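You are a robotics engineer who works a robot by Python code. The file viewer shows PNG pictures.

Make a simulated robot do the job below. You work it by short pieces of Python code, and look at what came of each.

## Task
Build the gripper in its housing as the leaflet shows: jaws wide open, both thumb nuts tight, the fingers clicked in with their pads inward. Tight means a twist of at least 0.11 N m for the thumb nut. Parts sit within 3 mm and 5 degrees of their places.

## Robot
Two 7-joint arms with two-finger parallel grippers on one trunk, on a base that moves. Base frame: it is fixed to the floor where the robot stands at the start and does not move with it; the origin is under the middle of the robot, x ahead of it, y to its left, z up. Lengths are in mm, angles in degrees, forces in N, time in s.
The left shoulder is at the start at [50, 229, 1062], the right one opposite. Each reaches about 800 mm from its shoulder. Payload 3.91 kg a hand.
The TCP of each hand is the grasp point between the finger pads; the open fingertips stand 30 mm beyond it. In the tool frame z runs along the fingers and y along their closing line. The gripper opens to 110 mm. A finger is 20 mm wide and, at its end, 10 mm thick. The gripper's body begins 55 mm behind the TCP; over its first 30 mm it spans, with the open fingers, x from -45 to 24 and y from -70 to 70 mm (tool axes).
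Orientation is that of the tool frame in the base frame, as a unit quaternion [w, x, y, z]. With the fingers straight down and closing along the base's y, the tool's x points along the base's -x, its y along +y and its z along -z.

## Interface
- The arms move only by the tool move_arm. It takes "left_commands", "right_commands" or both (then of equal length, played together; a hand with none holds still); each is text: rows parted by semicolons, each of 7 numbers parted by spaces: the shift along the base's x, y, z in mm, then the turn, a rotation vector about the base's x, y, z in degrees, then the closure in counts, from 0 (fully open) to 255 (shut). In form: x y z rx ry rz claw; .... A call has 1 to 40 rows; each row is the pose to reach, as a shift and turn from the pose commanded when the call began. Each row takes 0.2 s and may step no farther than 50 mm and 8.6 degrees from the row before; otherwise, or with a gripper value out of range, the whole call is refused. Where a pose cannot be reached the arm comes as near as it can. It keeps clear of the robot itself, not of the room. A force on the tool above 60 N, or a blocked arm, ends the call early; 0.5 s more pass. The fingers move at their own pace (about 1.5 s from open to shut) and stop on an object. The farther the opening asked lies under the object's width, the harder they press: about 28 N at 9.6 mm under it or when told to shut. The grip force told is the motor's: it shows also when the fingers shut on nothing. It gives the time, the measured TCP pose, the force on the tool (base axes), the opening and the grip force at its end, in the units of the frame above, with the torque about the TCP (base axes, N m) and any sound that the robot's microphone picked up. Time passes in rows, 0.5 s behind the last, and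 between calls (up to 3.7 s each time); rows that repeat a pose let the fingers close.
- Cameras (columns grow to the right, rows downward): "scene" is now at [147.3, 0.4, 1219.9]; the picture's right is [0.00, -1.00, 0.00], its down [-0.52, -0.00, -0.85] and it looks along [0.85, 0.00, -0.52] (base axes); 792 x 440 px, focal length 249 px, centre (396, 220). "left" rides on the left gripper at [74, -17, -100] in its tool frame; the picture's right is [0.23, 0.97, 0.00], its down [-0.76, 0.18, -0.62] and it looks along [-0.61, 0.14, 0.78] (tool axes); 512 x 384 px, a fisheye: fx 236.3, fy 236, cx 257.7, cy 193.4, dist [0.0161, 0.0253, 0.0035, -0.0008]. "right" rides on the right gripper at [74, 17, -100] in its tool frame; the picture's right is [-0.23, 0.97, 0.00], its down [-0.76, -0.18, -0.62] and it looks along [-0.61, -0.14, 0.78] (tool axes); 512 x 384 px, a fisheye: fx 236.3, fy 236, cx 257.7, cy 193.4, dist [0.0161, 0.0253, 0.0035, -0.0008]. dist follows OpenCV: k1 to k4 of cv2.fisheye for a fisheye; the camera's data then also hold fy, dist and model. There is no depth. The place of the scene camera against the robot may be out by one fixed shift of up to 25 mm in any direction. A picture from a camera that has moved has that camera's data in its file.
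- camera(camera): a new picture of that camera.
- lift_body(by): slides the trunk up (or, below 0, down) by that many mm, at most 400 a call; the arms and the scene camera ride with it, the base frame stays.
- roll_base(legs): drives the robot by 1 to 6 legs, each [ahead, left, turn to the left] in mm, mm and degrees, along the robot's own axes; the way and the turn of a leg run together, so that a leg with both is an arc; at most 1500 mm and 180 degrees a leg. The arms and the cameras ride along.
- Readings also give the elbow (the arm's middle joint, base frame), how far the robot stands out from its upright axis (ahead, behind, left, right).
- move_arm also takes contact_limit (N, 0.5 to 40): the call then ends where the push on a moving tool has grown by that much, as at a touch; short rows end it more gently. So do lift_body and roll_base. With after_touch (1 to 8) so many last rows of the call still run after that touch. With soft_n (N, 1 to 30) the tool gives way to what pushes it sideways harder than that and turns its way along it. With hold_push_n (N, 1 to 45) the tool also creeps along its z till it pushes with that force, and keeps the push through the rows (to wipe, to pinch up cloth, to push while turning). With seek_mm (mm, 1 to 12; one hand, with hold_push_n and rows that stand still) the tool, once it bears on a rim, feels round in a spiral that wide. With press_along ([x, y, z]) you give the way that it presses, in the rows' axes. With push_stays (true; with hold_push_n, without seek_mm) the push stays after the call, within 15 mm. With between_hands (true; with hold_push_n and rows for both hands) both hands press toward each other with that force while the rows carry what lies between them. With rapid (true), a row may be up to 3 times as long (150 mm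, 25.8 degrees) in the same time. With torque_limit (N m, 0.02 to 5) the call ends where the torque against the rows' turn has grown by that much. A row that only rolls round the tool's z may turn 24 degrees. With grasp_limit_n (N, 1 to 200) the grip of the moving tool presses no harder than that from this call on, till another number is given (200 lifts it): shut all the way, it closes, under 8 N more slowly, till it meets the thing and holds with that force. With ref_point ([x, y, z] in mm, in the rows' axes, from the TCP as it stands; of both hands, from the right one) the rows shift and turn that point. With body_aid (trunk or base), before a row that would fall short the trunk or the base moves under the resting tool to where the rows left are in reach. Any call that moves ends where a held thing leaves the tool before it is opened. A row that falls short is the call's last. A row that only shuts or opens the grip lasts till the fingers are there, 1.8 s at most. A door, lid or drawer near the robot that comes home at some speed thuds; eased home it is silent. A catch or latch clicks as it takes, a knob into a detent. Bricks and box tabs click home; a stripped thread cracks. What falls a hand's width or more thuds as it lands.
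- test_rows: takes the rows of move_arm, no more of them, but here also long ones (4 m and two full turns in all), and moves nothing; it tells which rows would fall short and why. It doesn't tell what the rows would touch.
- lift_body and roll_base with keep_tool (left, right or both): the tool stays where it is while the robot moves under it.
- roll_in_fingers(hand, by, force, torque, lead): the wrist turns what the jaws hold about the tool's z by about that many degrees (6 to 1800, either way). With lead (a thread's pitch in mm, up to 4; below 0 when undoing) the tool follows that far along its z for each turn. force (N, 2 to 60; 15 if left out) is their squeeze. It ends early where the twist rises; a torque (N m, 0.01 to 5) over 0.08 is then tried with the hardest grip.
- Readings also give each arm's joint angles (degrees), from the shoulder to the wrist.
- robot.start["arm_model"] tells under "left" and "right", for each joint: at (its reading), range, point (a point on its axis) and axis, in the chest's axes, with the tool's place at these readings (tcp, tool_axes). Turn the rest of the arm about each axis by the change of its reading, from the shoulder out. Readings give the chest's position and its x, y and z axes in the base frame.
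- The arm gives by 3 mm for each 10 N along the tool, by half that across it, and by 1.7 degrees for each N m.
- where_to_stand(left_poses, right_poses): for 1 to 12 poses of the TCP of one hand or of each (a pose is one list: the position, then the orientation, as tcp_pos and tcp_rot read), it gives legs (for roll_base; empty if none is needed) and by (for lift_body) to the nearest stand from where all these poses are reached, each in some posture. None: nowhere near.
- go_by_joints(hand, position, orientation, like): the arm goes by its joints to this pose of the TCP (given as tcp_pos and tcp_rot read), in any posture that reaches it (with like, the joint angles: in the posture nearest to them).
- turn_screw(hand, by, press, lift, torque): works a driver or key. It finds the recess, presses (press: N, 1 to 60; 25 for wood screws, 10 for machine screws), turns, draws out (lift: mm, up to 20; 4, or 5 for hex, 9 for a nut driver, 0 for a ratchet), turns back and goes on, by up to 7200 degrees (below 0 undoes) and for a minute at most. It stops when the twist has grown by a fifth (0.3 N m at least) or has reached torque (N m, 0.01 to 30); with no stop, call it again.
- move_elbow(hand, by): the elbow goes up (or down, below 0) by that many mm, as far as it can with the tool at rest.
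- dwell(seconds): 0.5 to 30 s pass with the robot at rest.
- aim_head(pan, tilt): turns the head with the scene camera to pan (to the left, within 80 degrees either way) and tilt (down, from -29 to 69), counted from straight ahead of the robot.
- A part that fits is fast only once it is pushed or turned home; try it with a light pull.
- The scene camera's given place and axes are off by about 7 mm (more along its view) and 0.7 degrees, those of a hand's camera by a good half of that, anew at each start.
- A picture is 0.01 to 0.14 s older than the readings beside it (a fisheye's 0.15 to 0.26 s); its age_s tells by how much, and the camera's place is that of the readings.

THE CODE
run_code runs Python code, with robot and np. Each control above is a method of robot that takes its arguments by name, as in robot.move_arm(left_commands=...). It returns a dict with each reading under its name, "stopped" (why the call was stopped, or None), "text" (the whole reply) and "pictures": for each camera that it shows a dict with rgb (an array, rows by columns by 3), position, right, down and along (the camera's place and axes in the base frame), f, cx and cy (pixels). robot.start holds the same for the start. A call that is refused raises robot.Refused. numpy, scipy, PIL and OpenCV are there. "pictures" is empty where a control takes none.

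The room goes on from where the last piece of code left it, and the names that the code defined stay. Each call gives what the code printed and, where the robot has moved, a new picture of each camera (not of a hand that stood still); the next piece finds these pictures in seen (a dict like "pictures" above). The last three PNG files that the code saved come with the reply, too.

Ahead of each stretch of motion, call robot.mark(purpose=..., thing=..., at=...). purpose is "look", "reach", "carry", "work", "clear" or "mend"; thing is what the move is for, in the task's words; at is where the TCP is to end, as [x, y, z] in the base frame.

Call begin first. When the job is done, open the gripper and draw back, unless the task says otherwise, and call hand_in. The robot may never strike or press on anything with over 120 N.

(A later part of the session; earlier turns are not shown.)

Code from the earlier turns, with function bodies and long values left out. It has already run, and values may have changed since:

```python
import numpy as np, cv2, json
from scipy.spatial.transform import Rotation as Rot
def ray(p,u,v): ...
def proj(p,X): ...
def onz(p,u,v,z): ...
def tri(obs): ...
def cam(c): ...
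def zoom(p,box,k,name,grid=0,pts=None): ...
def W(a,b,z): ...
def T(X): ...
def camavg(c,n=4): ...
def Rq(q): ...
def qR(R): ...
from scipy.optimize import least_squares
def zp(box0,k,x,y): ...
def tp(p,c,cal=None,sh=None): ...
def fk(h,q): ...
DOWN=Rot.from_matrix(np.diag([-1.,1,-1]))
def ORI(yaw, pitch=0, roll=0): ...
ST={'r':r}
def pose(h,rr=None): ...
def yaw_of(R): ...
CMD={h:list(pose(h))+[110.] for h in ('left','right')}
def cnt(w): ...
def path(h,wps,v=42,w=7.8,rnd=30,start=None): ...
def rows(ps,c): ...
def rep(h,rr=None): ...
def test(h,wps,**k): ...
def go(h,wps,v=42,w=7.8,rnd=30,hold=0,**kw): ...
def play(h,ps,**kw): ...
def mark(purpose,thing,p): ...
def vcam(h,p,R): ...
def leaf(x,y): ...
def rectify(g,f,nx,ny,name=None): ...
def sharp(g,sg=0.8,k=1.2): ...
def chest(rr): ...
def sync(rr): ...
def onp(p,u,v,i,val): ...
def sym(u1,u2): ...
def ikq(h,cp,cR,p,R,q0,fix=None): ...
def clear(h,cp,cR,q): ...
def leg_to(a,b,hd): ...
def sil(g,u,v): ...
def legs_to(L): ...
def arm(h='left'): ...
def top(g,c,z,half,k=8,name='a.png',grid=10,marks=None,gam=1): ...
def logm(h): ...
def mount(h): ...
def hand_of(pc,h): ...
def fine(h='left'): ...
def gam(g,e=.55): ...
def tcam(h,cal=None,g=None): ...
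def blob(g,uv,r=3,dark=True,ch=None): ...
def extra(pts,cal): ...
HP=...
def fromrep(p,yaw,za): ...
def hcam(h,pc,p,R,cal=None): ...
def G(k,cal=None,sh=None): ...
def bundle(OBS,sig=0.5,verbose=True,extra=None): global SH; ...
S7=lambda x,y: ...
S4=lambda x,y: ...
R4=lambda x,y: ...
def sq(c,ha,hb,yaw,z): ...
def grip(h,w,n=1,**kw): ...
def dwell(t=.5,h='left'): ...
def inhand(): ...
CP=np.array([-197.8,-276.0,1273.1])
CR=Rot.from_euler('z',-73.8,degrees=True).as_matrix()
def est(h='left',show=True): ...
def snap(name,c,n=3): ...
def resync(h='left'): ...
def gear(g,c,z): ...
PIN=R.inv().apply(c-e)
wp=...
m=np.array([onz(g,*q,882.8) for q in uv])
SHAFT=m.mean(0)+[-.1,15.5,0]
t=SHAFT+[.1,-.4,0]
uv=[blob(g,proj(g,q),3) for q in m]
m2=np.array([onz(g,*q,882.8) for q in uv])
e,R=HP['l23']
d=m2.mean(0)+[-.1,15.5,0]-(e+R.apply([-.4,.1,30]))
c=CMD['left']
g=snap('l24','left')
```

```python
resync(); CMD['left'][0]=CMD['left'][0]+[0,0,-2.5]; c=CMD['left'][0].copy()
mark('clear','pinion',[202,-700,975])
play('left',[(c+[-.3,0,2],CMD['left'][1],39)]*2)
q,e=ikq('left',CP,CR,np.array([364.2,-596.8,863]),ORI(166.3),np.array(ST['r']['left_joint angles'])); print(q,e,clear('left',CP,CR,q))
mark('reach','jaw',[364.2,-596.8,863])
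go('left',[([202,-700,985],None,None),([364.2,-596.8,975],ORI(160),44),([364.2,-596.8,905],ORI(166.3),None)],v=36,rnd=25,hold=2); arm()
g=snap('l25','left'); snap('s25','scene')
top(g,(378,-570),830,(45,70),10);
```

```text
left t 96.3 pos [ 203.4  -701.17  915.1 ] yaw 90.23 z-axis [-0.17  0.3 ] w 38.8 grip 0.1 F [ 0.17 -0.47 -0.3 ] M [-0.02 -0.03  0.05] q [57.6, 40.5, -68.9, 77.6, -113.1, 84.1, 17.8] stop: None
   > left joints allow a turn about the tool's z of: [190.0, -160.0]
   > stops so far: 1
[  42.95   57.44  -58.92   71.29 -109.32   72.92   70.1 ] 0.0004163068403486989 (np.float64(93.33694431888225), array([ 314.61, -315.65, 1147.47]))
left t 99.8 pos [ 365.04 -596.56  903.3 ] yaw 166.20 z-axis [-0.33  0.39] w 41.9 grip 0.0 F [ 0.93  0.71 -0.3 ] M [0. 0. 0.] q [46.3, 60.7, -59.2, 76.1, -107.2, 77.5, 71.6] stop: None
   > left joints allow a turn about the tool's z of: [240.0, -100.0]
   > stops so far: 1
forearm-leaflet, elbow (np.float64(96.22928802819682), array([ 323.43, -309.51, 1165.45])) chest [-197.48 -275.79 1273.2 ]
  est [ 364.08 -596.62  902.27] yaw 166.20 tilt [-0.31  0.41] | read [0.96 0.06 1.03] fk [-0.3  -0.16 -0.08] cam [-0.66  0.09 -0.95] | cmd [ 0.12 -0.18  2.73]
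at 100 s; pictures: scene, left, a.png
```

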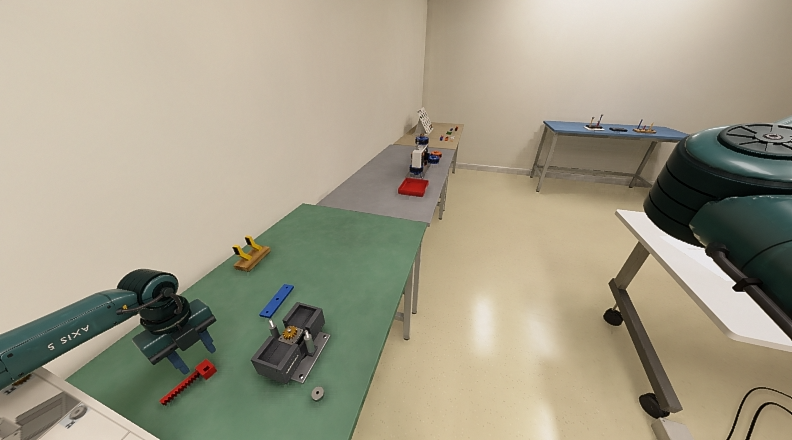

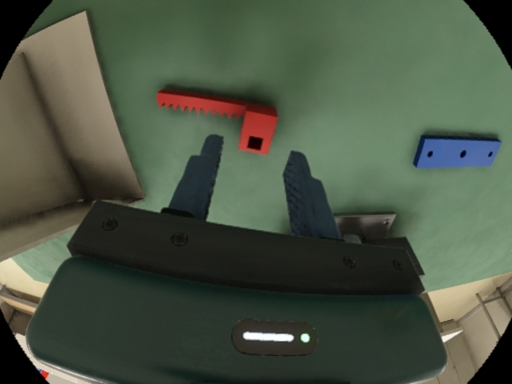

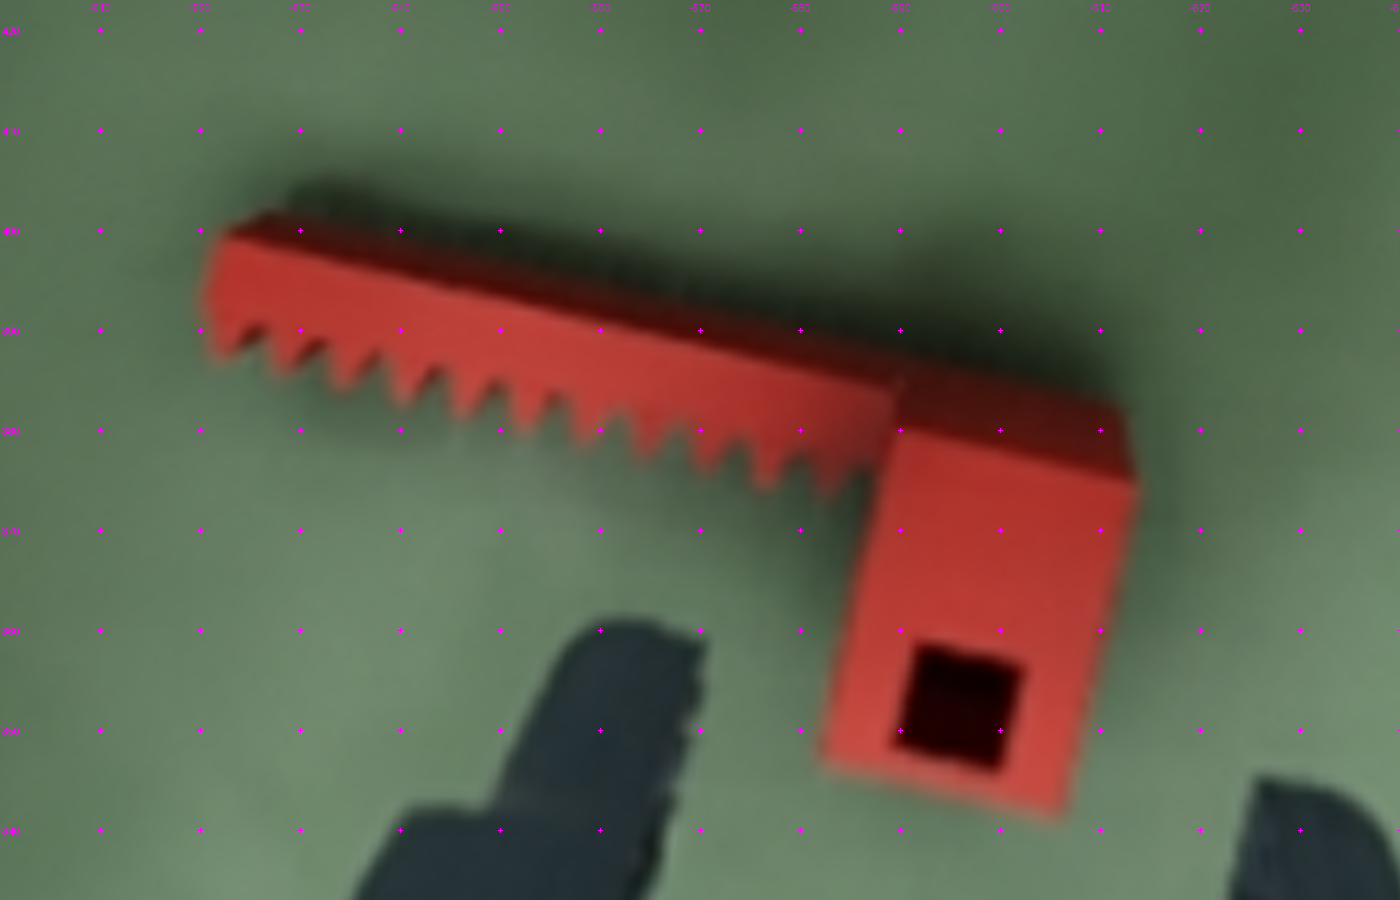

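```python
def edges(g,segs,rng=3.,step=1.5,thr=4):
    im=g['rgb'].astype(np.float32); out=[]
    for si,(A,B) in enumerate(segs):
        A,B=np.array(A,float),np.array(B,float); n=max(2,int(np.linalg.norm(B-A)/step))
        ts=(np.arange(n)+.5)/n; X=A+(B-A)*ts[:,None]; uv=proj(g,X); d=proj(g,X+(B-A)/np.linalg.norm(B-A)*.2)-uv
        d/=np.linalg.norm(d,axis=1)[:,None]; nr=np.stack([-d[:,1],d[:,0]],1); ss=np.arange(-rng-.5,rng+.51,.125)
        Q=(uv[:,None]+nr[:,None]*ss[None,:,None]).astype(np.float32)
        a=cv2.remap(im,Q[...,0],Q[...,1],cv2.INTER_CUBIC); gr=np.linalg.norm(a[:,8:]-a[:,:-8],axis=2); sm=ss[4:-4]
        for i in range(n):
            j=gr[i].argmax()
            if gr[i,j]<thr or j in (0,len(sm)-1) or not(3<uv[i,0]<im.shape[1]-4 and 3<uv[i,1]<im.shape[0]-4): continue
            w=np.clip(gr[i]-.6*gr[i,j],0,None)*(abs(sm-sm[j])<1.3)
            out.append((si,ts[i],uv[i]+nr[i]*(w@sm)/w.sum(),nr[i]))
    return out
def fit(gs,model,x0,sd,rngs=(4,2.5,1.5),verbose=True):
    x0=np.array(x0,float); x=x0.copy(); sd=np.array(sd,float)
    for rg in rngs:
        E=[edges(g,model(x,i),rg) for i,g in enumerate(gs)]
        E=[(np.array([e[0] for e in Ei]),np.array([e[1] for e in Ei]),np.array([e[2] for e in Ei]),np.array([e[3] for e in Ei])) for Ei in E]
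        def f(x):
            o=[(x-x0)/sd*.5]
            for i,g in enumerate(gs):
                S=np.array(model(x,i),float); si,t,uv,nr=E[i]
                o.append(((proj(g,S[si,0]+(S[si,1]-S[si,0])*t[:,None])-uv)*nr).sum(1))
            return np.concatenate(o)
        so=least_squares(f,x,loss='cauchy',f_scale=.4); x=so.x
    if verbose: print('  fit',x,'n',len(so.fun)-len(x),'med %.2f'%np.median(abs(so.fun[len(x):])))
    return x
def frame(x,y,z,yaw,rx=0,ry=0):
    R=Rot.from_euler('z',yaw,degrees=True)*Rot.from_rotvec(np.radians([rx,ry,0])); M=R.as_matrix(); o=np.array([x,y,z])
    return lambda *p: o+M@np.array(p,float)
def rack_segs(F,Lb,Wb,Hb,L,Hr,ns,ss,parts='btsr'):
    S=[]
    if 't' in parts: S+=[(F(1,0,Hb),F(Lb-1,0,Hb)),(F(1,Wb,Hb),F(Lb-1,Wb,Hb)),(F(0,1,Hb),F(0,Wb-1,Hb)),(F(Lb,15,Hb),F(Lb,Wb-1,Hb))]
    if 's' in parts:
        h=ss/2; c=Lb/2
        S+=[(F(c-h+1,ns+k*h,Hb),F(c+h-1,ns+k*h,Hb)) for k in (-1,1)]+[(F(c+k*h,ns-h+1,Hb),F(c+k*h,ns+h-1,Hb)) for k in (-1,1)]
    if 'r' in parts: S+=[(F(Lb+12,0,Hr),F(L-1,0,Hr)),(F(L,1,Hr),F(L,8,Hr))]
    if 'b' in parts: S+=[(F(1,0,0),F(L-1,0,0))]
    if 'e' in parts: S+=[(F(0,1,0),F(0,Wb-1,0))]
    return S
def m_(x,i):
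    off=x[11:14] if i==1 else np.zeros(3)
    return rack_segs(frame(*(x[:3]+off),x[3]),*x[4:11],parts=['btsr','tsre'][i])
RK=fit([G('l25'),G('l22')],m_,[378.5,-612.8,818,77,24,33,21,95,10,25,10.4,0,0,0],[5,5,1,3,2,2,3,3,2,2,1,.1,.1,.1])
def teeth(g,F,n=10.5,h=10,t0=32,t1=94):
    ts=np.arange(t0,t1,.1); uv=proj(g,np.array([F(t,n,h) for t in ts])).astype(np.float32)
    a=cv2.remap((g['rgb'][...,0]-g['rgb'][...,1]).astype(np.float32),uv[None,:,0],uv[None,:,1],cv2.INTER_CUBIC)[0]; a=(a-a.mean())*np.hanning(len(a))
    ps=np.arange(5.8,6.8,.005); A=[(a*np.exp(2j*np.pi*(ts-70)/p)).sum() for p in ps]; j=np.argmax(np.abs(A))
    print('  pitch %.3f tooth at %.2f'%(ps[j],70+np.angle(A[j])/2/np.pi*ps[j]))
teeth(G('l25'),frame(*RK[:4]),h=RK[8])
top(G('l25'),(378,-570),830,(45,70),10,marks=m_(RK,0))
def hous_segs(F,ho,hi,vo,vi,vp,parts='RL'):
    S=[]
    for nm,sg in (('R',-1),('L',1)):
        if nm in parts:
            for k in (-1,1):
                S+=[(F(k*ho,sg*(vp+2),0),F(k*ho,sg*(vo-2),0)),(F(k*hi,sg*(vp+2),0),F(k*hi,sg*(vi-2),0)),(F(k*(hi+1.5),sg*vp,0),F(k*(ho-1.5),sg*vp,0))]
            S+=[(F(-ho+2,sg*vo,0),F(ho-2,sg*vo,0)),(F(-hi+2,sg*vi,0),F(hi-2,sg*vi,0))]
    return S
HS=fit([G('l18')],lambda x,i:hous_segs(frame(*x[:4]),*x[4:]),[201.5,-698.5,894.5,.3,37.7,25.8,80,74.3,21.8],[3,3,.01,1,1,1,1,1,1],(2,1.5))
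for k in ('l15','l16','l17','l22','l23','l24'):
    print(k,end=''); fit([G(k)],lambda x,i:hous_segs(frame(*x),*HS[4:],parts='R'),[201.3,-699.3,894.5,.3],[3,3,3,1],(3,2,1.5))
```

```text
fit [ 378.14 -613.28  817.57   76.89   23.9    32.94   21.42   94.24   11.8
   24.61   10.38   -0.     -1.16   -0.02] n 314 med 0.10
  pitch 6.180 tooth at 72.34
  fit [ 201.14 -698.39  894.5     0.25   38.05   26.09   80.36   74.74   21.82] n 430 med 0.16
l15  fit [ 200.27 -698.88  893.43    0.38] n 226 med 0.16
l16  fit [ 199.82 -698.99  892.46    0.36] n 223 med 0.20
l17  fit [ 201.18 -698.47  895.38    0.43] n 225 med 0.28
l22  fit [ 200.78 -698.81  893.51    0.22] n 219 med 0.22
l23  fit [ 201.75 -699.2   894.08    0.4 ] n 223 med 0.21
l24  fit [ 200.28 -698.2   894.33    0.34] n 224 med 0.17
at 100 s; pictures: a.png
```

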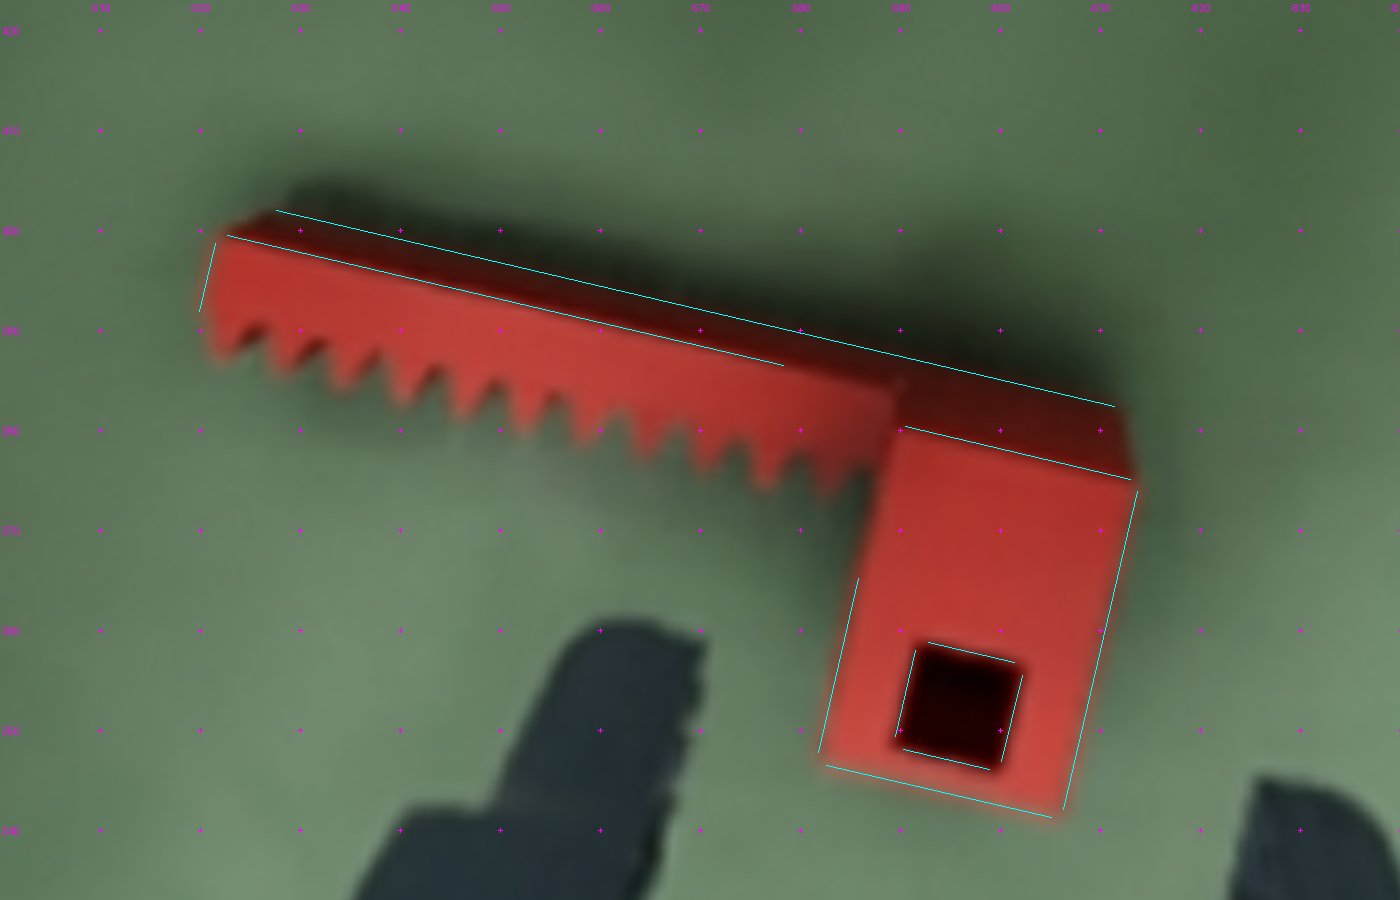

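```python
def tilted(yaw,ta,tb): return Rot.from_rotvec(np.radians([tb,-ta,0]))*ORI(yaw)
RD=np.array([24.2,33.4,21.8,95.7,12.0,25.0,10.5])
CMD['left'][1]=tilted(166.15,-.22,.3)
go('left',[([363.5,-597.9,865],ORI(166.9),38)],v=12,hold=2); arm()
g=snap('l26','left')
def rack_in_tool(g,x0,parts='tsr',sd=(3,3,3,2,.01,.01),rngs=(4,2.5,1.5)):
    # fit in a frame that rides with the hand (z up, same axes as the table at yaw 0)
    q=hcam('left',g,np.zeros(3),DOWN)
    def m(x,i):
        S=rack_segs(frame(*x),*RD,parts=parts); return S
    x=fit([q],m,x0,sd,rngs); teeth(q,frame(*x),h=12,t0=50); return x,q,m(x,0)
x,q,S=rack_in_tool(g,[-16.7,12.1,-45.5,-90,0,0]); top(q,(0,-30),-30,(35,65),10,marks=S);
```

```text
left t 101.5 pos [ 364.18 -596.6   862.5 ] yaw 167.12 z-axis [0.15 0.06] w 39.0 grip 0.0 F [-0.08  0.05  0.2 ] M [ 0.02  0.05 -0.02] q [43.7, 57.6, -60.3, 71.1, -108.9, 72.5, 71.1] stop: None
   > left joints allow a turn about the tool's z of: [240.0, -100.0]
   > stops so far: 1
forearm-leaflet, elbow (np.float64(92.78006807800395), array([ 315.55, -316.45, 1149.37])) chest [-197.48 -275.79 1273.2 ]
  est [ 364.65 -597.15  862.34] yaw 167.15 tilt [0.17 0.1 ] | read [-0.47  0.56  0.16] fk [ 0.37  0.94 -0.21] cam [ 0.1  -1.5   0.04] | cmd [-1.15 -0.75  2.66]
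  fit [-16.69  13.2  -47.33 -90.37  -0.     0.  ] n 122 med 0.13
  pitch 6.265 tooth at 67.19
at 102 s; pictures: scene, left, a.png
```

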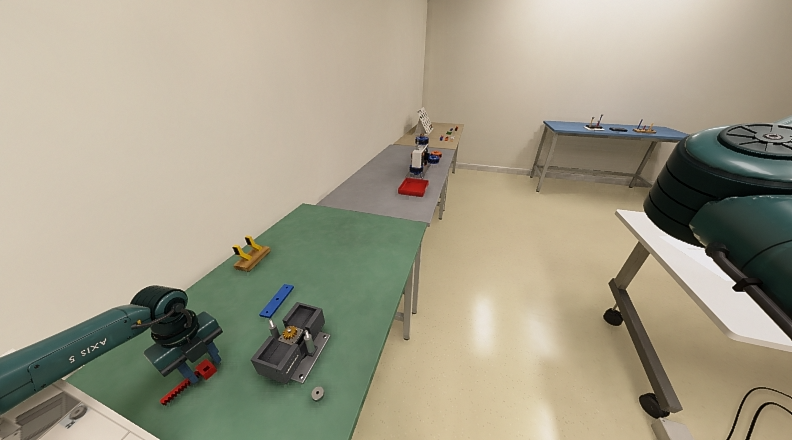

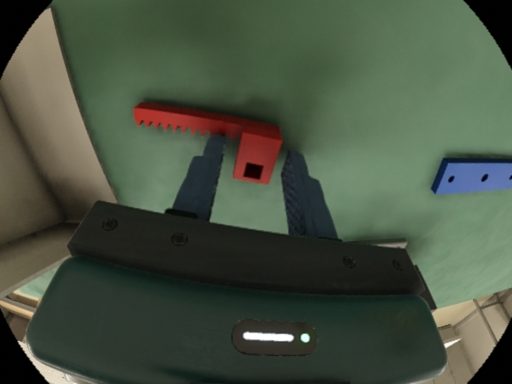

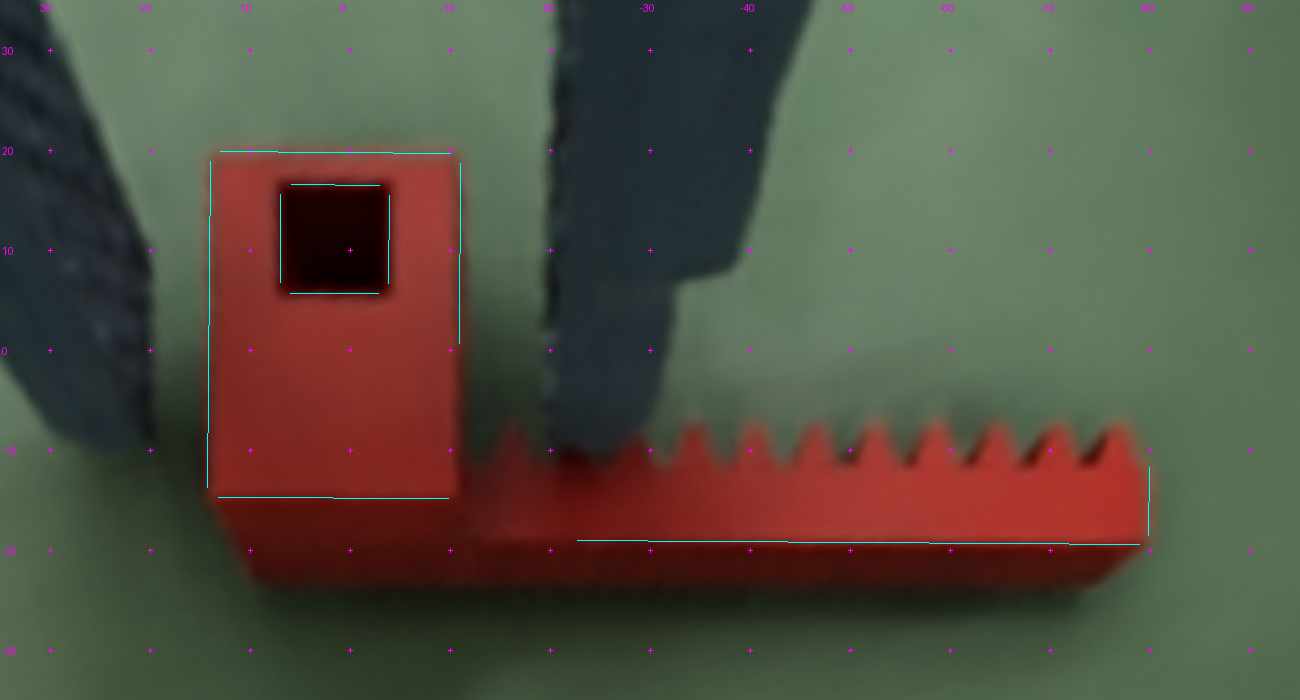

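```python
c=CMD['left'][0].copy(); R=CMD['left'][1]
d=ORI(166.9).apply([0,1.0,0])
play('left',[(c+d*min(1,i/2)+[0,0,-1.0*i],R,38) for i in range(1,6)],contact_limit=2.5)
est()
```

```text
left t 102.8 pos [ 363.73 -597.85  861.8 ] yaw 167.01 z-axis [0.09 0.21] w 39.0 grip 0.0 F [-0.05 -0.44 -0.3 ] M [ 0.01  0.01 -0.01] q [43.9, 57.1, -60.3, 70.8, -109.1, 72.6, 71.2] stop: stopped in row 4 (left hand): the force on the tool changed by as much as was asked; the commanded pose now lies on the row's line, as far along as the tool got
   > left joints allow a turn about the tool's z of: [240.0, -100.0]
   > stops so far: 1
   > stopped in row 4 (left hand): the force on the tool changed by as much as was asked; the commanded pose now lies on the row's line, as far along as the tool got
  est [ 363.3  -598.89  861.89] yaw 167.09 tilt [0.13 0.13] | read [ 0.43  1.04 -0.09] fk [-0.11 -0.25 -0.15] cam [-0.32 -0.79  0.24] | cmd [ 0.43  1.04 -0.09]
at 103 s; pictures: scene
```

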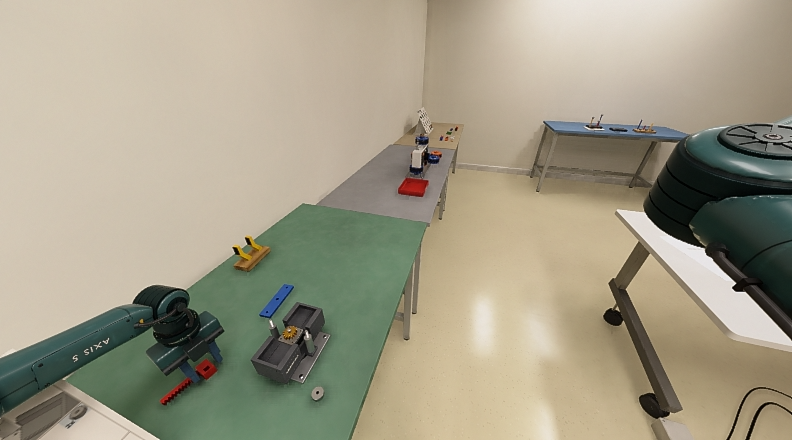

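```python
resync(); CMD['left'][1]=ORI(167.0); c=CMD['left'][0].copy(); R=CMD['left'][1]
play('left',[(c+[0,0,.3],R,0)]*3)
mark('carry','jaw',[209.5,-760,930])
go('left',[(c+[0,0,18],None,None)],v=9,hold=1)
g=snap('l27','left'); x,q,S=rack_in_tool(g,[-16.7,12.1,-47,-90,0,0],sd=(3,3,3,2,1,1)); top(q,(0,-30),-30,(35,65),10,marks=S);
```

```text
left t 104.0 pos [ 364.23 -599.84  863.3 ] yaw 167.12 z-axis [0.09 0.21] w 22.9 grip 28.1 F [-0.7   0.57 -0.2 ] M [0.   0.02 0.02] q [43.9, 57.1, -60.3, 70.7, -109.0, 72.6, 71.0] stop: None
   > left joints allow a turn about the tool's z of: [240.0, -100.0]
   > stops so far: 1
left t 105.2 pos [ 364.38 -598.87  880.3 ] yaw 167.01 z-axis [0.15 0.06] w 22.9 grip 27.9 F [-0.31  0.08 -1.  ] M [ 0.03  0.03 -0.01] q [44.9, 58.8, -59.7, 73.4, -108.5, 74.7, 71.9] stop: None
   > left joints allow a turn about the tool's z of: [240.0, -100.0]
   > stops so far: 1
  est [ 364.15 -599.11  880.5 ] yaw 167.05 tilt [0.12 0.08] | read [ 0.23  0.24 -0.2 ] fk [-0.17  0.26 -0.05] cam [-0.06 -0.5   0.25] | cmd [-0.85  0.22 -0.61]
  fit [-17.    12.44 -46.88 -90.39  -0.66  -0.16] n 112 med 0.12
  pitch 6.290 tooth at 67.16
at 105 s; pictures: scene, left, a.png
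```

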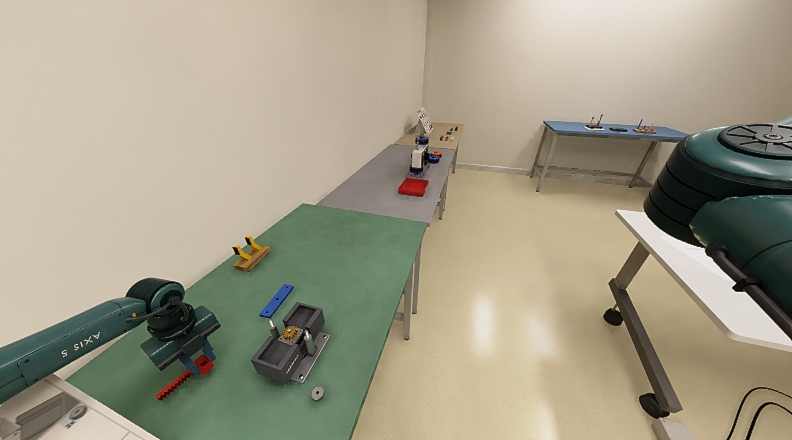

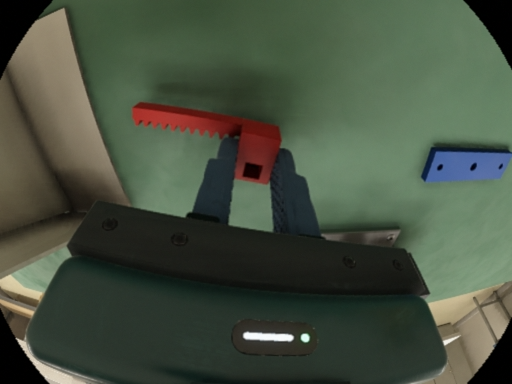

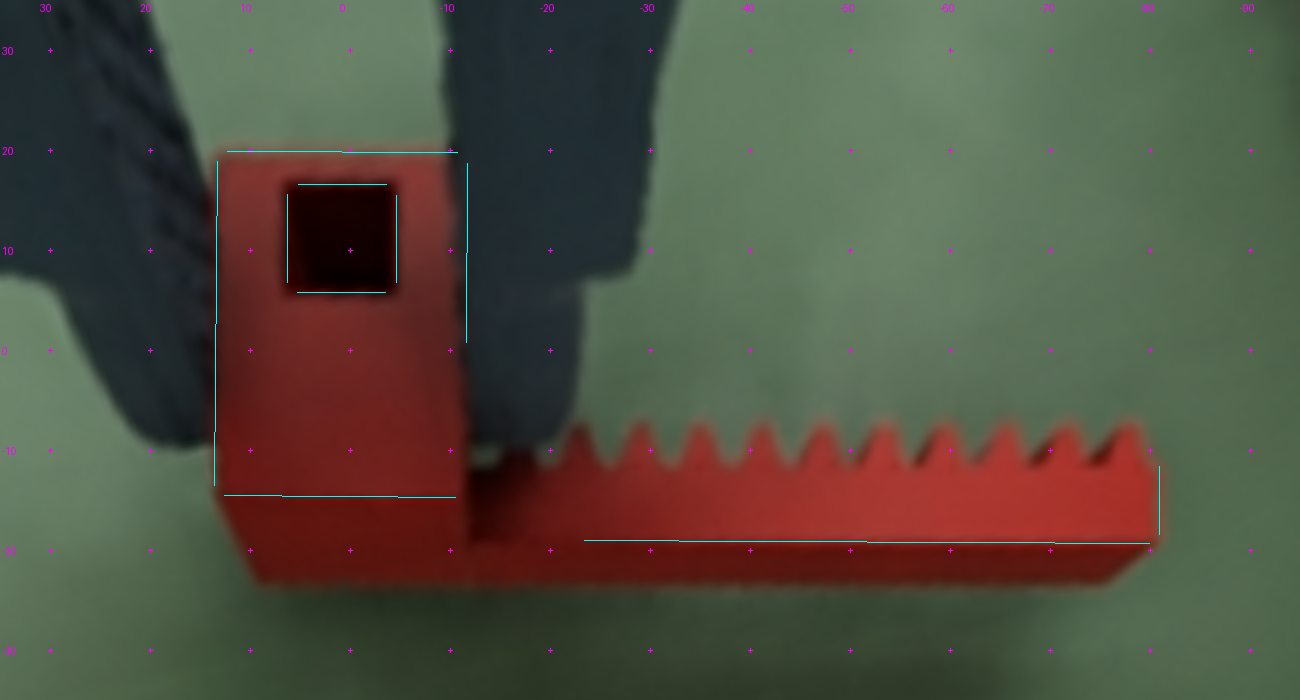

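```python
R1=tilted(180.55,-.08,.2)
CMD['left'][1]=tilted(167.0,.05,.3)
go('left',[([363,-600,975],None,None),([209.8,-759.9,1010],R1,None),([209.8,-759.9,950],None,None)],v=24,rnd=30,hold=4)
g=snap('l28','left'); x,q,S=rack_in_tool(g,[-16.7,12.1,-47,-90,0,0],sd=(3,3,3,2,.3,.5))
top(g,(202,-725),895,(55,75),10,gam=.65);
```

```text
left t 109.5 pos [ 210.19 -760.04  949.2 ] yaw -179.45 z-axis [0. 0.] w 22.9 grip 28.6 F [-0.08  0.05 -0.4 ] M [ 0.02 -0.01  0.04] q [62.2, 29.9, -61.9, 61.2, -117.3, 89.4, 100.0] stop: None
   > left joints allow a turn about the tool's z of: [270.0, -90.0]
   > stops so far: 1
  est [ 209.32 -760.71  949.74] yaw -179.30 tilt [ 0.09 -0.03] | read [ 0.88  0.67 -0.54] fk [0.   0.34 0.29] cam [-0.88 -1.01  0.25] | cmd [0.48 0.81 0.26]
  fit [-17.2   12.48 -46.45 -90.4   -0.96  -0.02] n 107 med 0.13
  pitch 6.295 tooth at 67.06
at 110 s; pictures: scene, left, a.png
```

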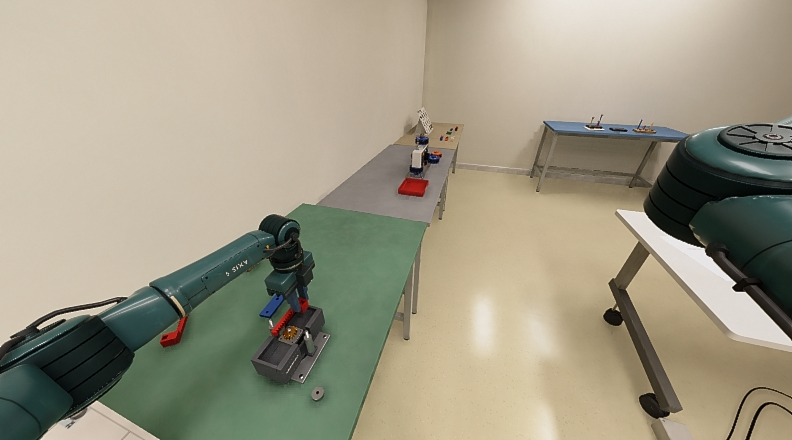

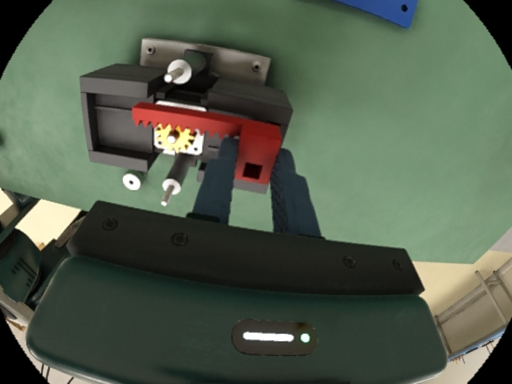

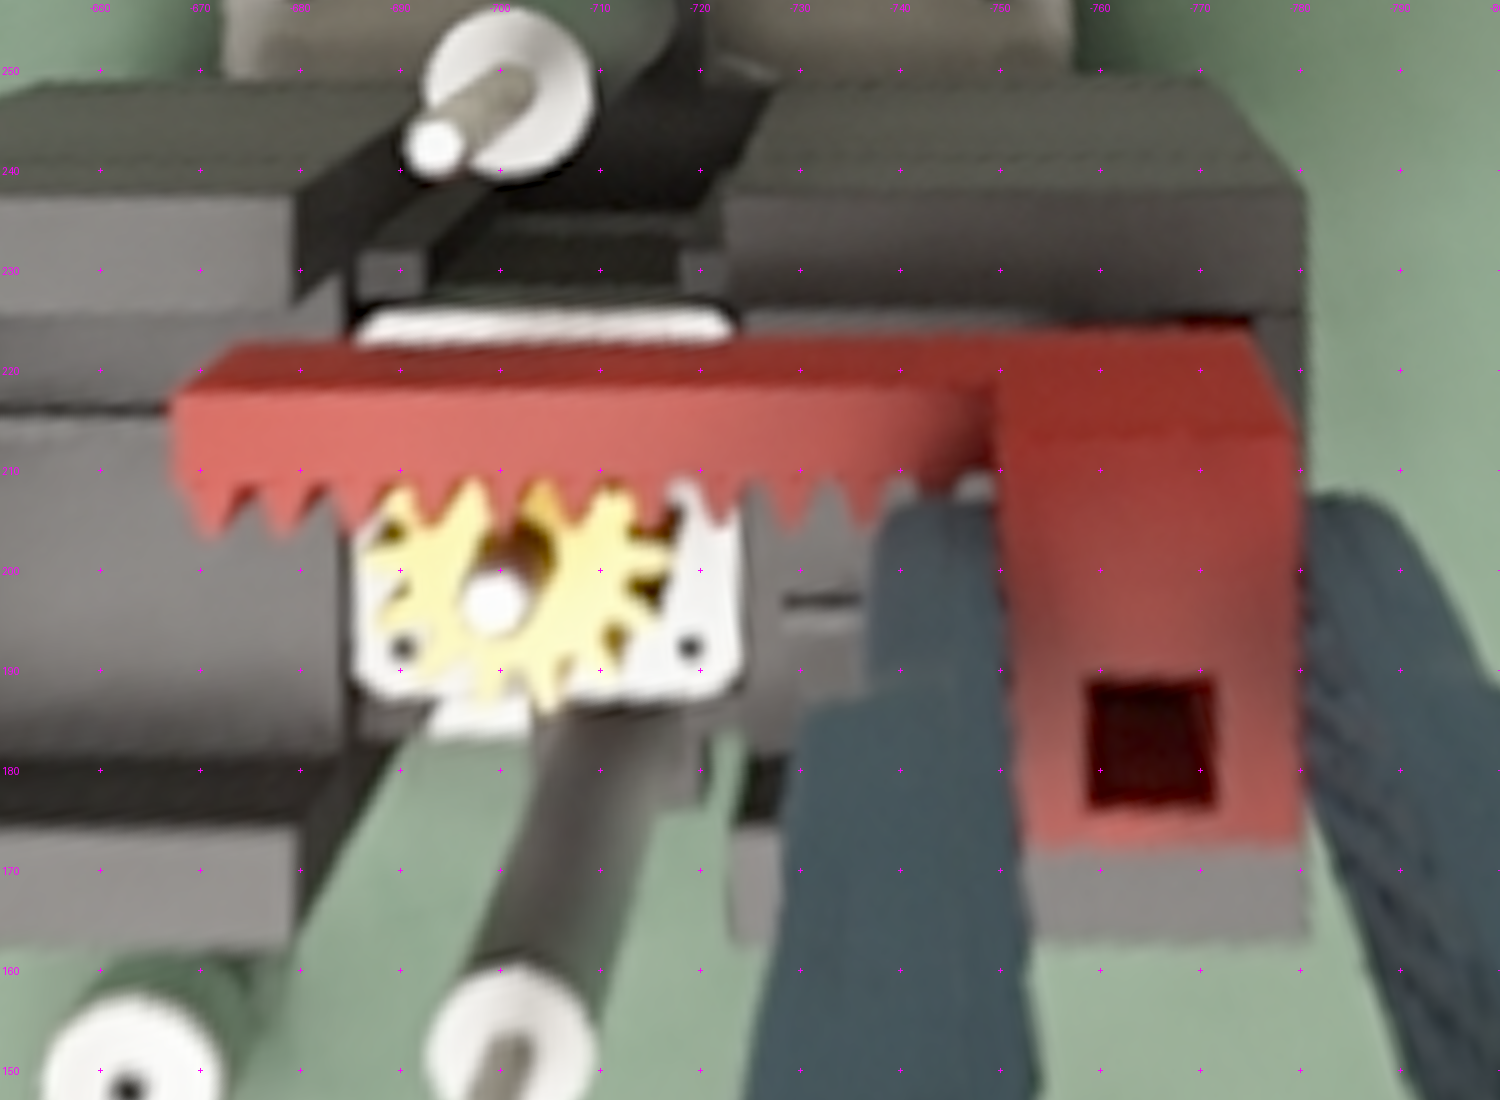

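```python
def hfit(g,sel=None,x0=(201,-699.5,894,.3)):
    def m(x,i):
        S=hous_segs(frame(*x),*HS[4:]); return [S[j] for j in (sel or range(16))]
    x=fit([g],m,x0,[3,3,3,1],(3,2,1.5)); return x,m(x,0)
def rack_world(k,xh):
    e,R=HP[k]; Rh=R*DOWN.inv(); Fh=frame(*xh); return lambda *p: e+Rh.apply(Fh(*p))
def inh(hx,X): return Rot.from_euler('z',-hx[3],degrees=True).apply(np.array(X)-hx[:3])
def gear_marks(c,z,ph):
    return [[np.array([c[0],c[1],z])+r_*np.array([np.cos(t),np.sin(t),0]) for r_ in (12,16)] for t in np.radians(ph+np.arange(14)*360/14)]
g=G('l28'); hx,S=hfit(g,[0,2,3,4,5]+list(range(8,16)))
x,q,_=rack_in_tool(g,[-16.7,12.1,-47,-90,0,0],parts='tsrb',sd=(3,3,3,2,.3,.5),rngs=(2,1.5))
F=rack_world('l28',x)
for p in ((0,0,0),(0,33.4,0),(73.4,0,0),(73.4,11,12),(95,0,0)): print(p,inh(hx,F(*p)))
uv=[blob(g,proj(g,[*q_,895]),2.5) for q_ in ((192.2,-690.4),(192.2,-719))]
m=np.array([onz(g,*q_,hx[2]-11.5) for q_ in uv]); print('holes',inh(hx,m)); sh=m.mean(0)+[15.5,0,0]
top(g,(202,-700),895,(45,85),8,gam=1.3,marks=S+gear_marks(sh,hx[2]+2,12.86+.2));
```

```text
fit [ 199.09 -700.45  893.39    0.34] n 311 med 0.16
  fit [-17.6   12.38 -45.96 -89.89  -0.37   0.48] n 168 med 0.13
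  pitch 6.315 tooth at 66.96
(0, 0, 0) [ 27.61 -72.62  10.42]
(0, 33.4, 0) [ -5.79 -72.89  10.15]
(73.4, 0, 0) [27.02  0.78  9.78]
(73.4, 11, 12) [15.92  0.79 21.69]
(95, 0, 0) [26.85 22.38  9.59]
holes [[-14.36  14.69 -11.5 ]
 [-14.46 -16.38 -11.5 ]]
at 110 s; pictures: a.png
```

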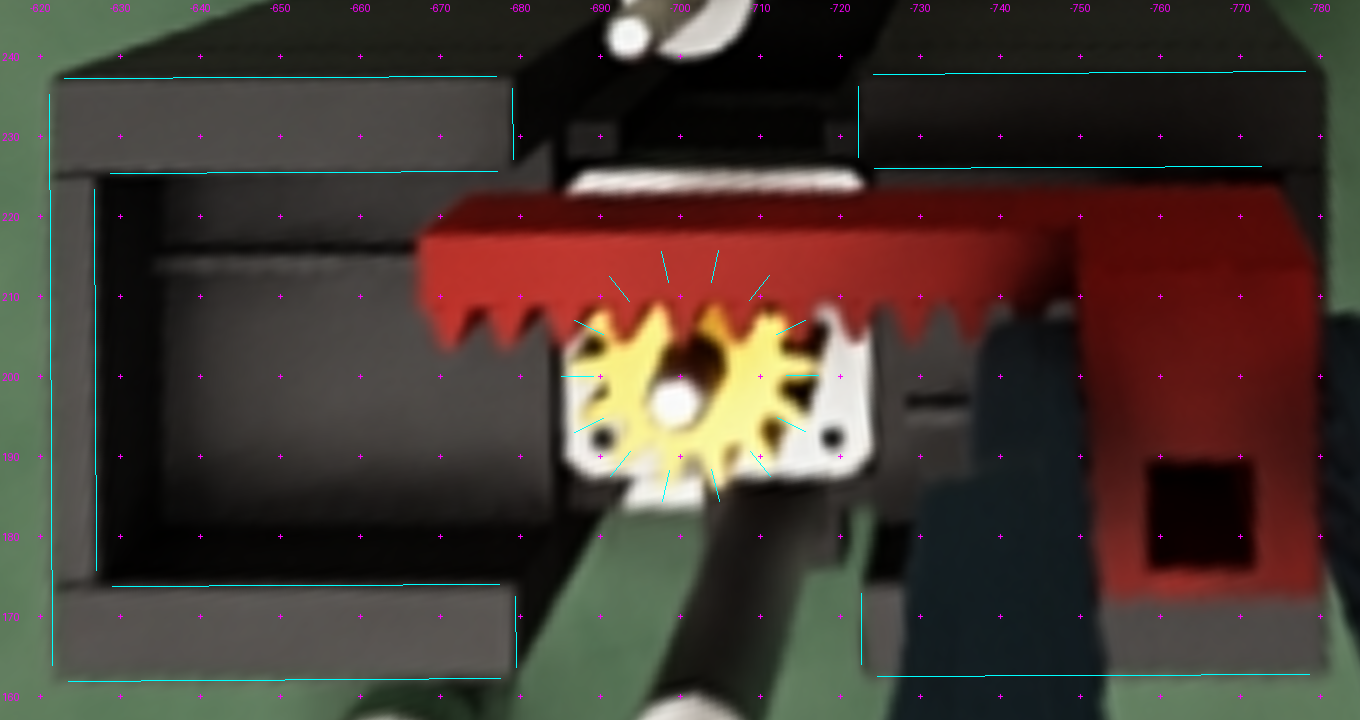

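```python
c=CMD['left'][0].copy()
go('left',[(c+[-1.5,-1.0,-7],None,None)],v=4,hold=3)
XH=np.array([-17.1,12.45,-46.6,-90.25,0,0])
def check(k,sel):
    g=snap(k,'left'); hx,S=hfit(g,sel); F=rack_world(k,XH)
    for p in ((0,0,0),(73.4,0,0)): print(p,inh(hx,F(*p)))
    return g,hx,S,F
g,hx,S,F=check('l29',[0,2,3,5]+list(range(8,16)))
top(g,(202,-720),895,(45,70),10,gam=1,marks=S);
```

```text
left t 111.0 pos [ 208.25 -761.76  943.3 ] yaw -179.45 z-axis [0. 0.] w 22.9 grip 28.4 F [ 0.39 -0.13 -1.1 ] M [-0.01 -0.    0.01] q [61.7, 29.4, -62.1, 60.4, -117.5, 88.6, 99.8] stop: None
   > left joints allow a turn about the tool's z of: [270.0, -90.0]
   > stops so far: 1
  est [ 207.71 -761.37  943.02] yaw -179.28 tilt [ 0.07 -0.01] | read [ 0.54 -0.39  0.28] fk [-0.16  0.76 -0.47] cam [-0.38 -0.37  0.19] | cmd [ 0.59  0.47 -0.02]
  fit [ 198.26 -700.53  893.75    0.34] n 289 med 0.18
(0, 0, 0) [ 26.32 -73.25   2.7 ]
(73.4, 0, 0) [26.17  0.15  2.68]
at 111 s; pictures: scene, left, a.png
```

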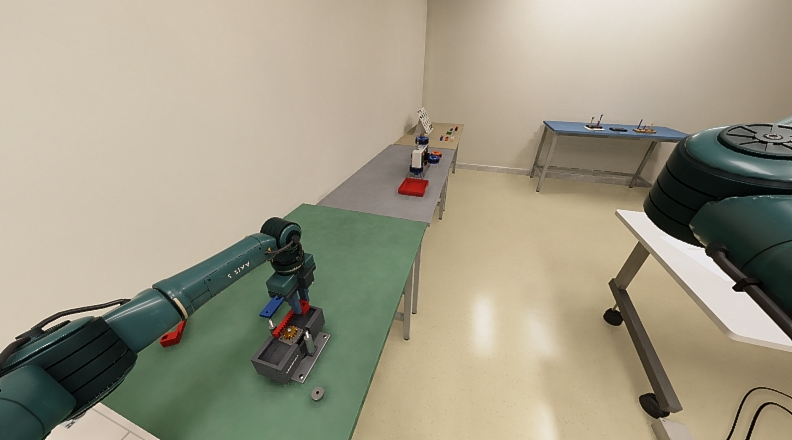

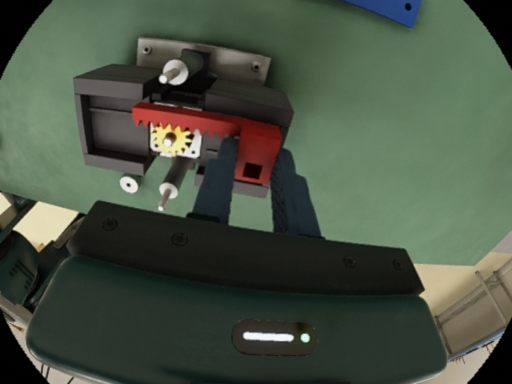

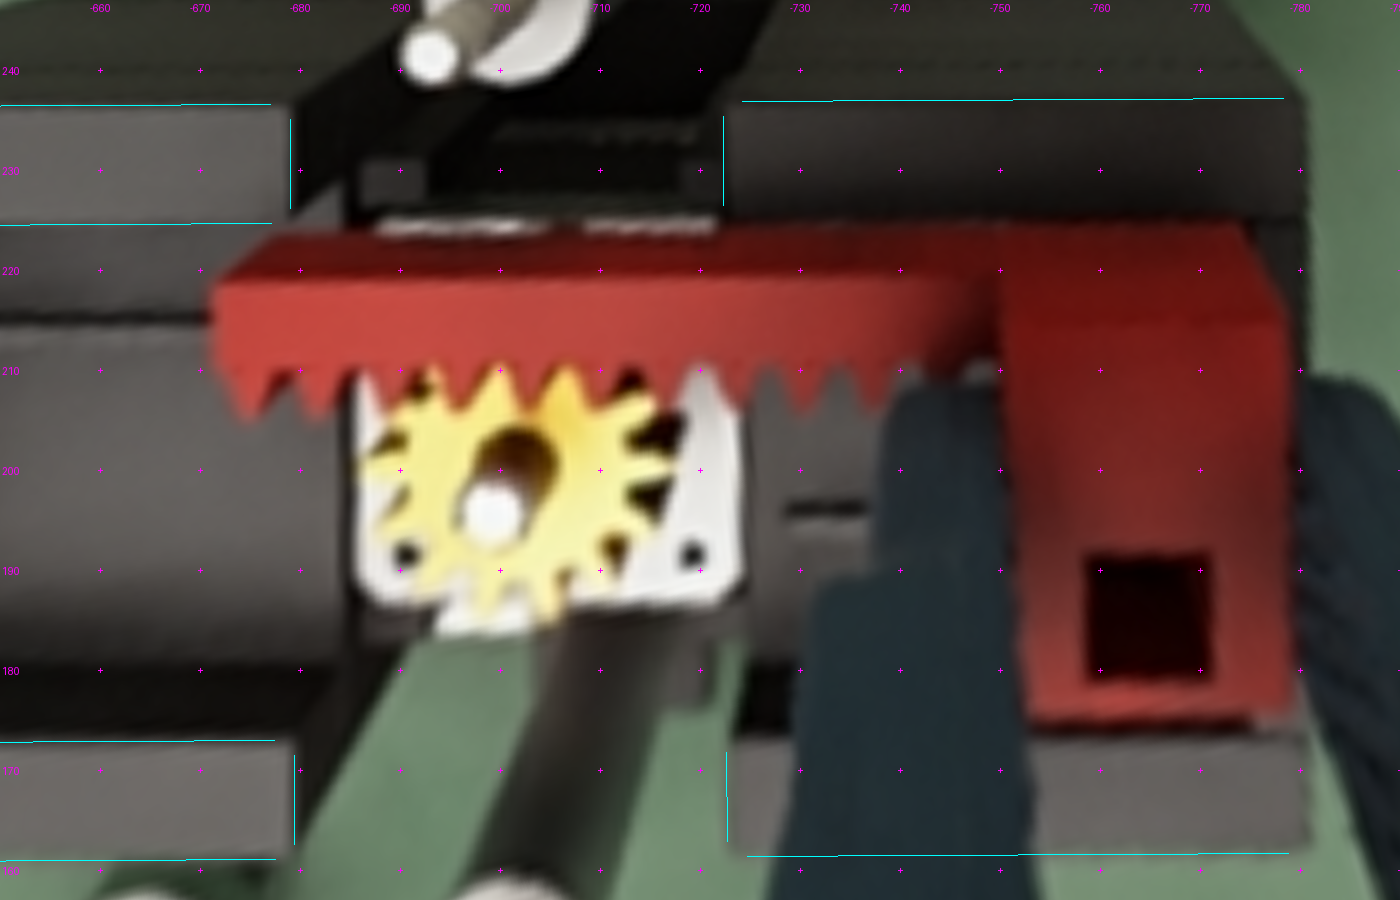

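```python
c=CMD['left'][0].copy(); R=CMD['left'][1]; d=np.array([-.8,-.4,0])
play('left',[(c+d+[0,0,-z],R,0) for z in (0.5,1.5,2.5,3.5,4.5,6,8,10,12,14,15.5,17)],contact_limit=3)
g,hx,S,F=check('l30',[0,2,3,5]+list(range(8,16)))
x,q,_=rack_in_tool(g,XH,sd=(3,3,3,2,1,2))
top(g,(202,-720),895,(45,70),10,gam=1);
```

```text
left t 114.0 pos [ 207.28 -760.31  929.5 ] yaw -179.45 z-axis [0. 0.] w 22.9 grip 27.8 F [0.02 0.22 0.4 ] M [-0.02  0.04 -0.03] q [60.9, 28.7, -62.5, 58.8, -117.9, 86.9, 99.2] stop: stopped in row 12 (left hand): the force on the tool changed by as much as was asked; the commanded pose now lies on the row's line, as far along as the tool got
   > left joints allow a turn about the tool's z of: [270.0, -80.0]
   > stops so far: 1
   > stopped in row 12 (left hand): the force on the tool changed by as much as was asked; the commanded pose now lies on the row's line, as far along as the tool got
  est [ 206.91 -760.9   929.33] yaw -179.33 tilt [ 0.02 -0.03] | read [0.37 0.6  0.17] fk [ 0.45 -0.27  0.17] cam [-0.82 -0.33 -0.34] | cmd [0.37 0.6  0.17]
  fit [ 198.24 -699.7   893.71    0.12] n 284 med 0.13
(0, 0, 0) [ 25.77 -73.54 -10.97]
(73.4, 0, 0) [ 25.39  -0.14 -11.02]
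  fit [-16.74  12.4  -46.99 -90.44   0.88  -0.28] n 112 med 0.11
  pitch 6.290 tooth at 67.05
at 114 s; pictures: scene, left, a.png
```

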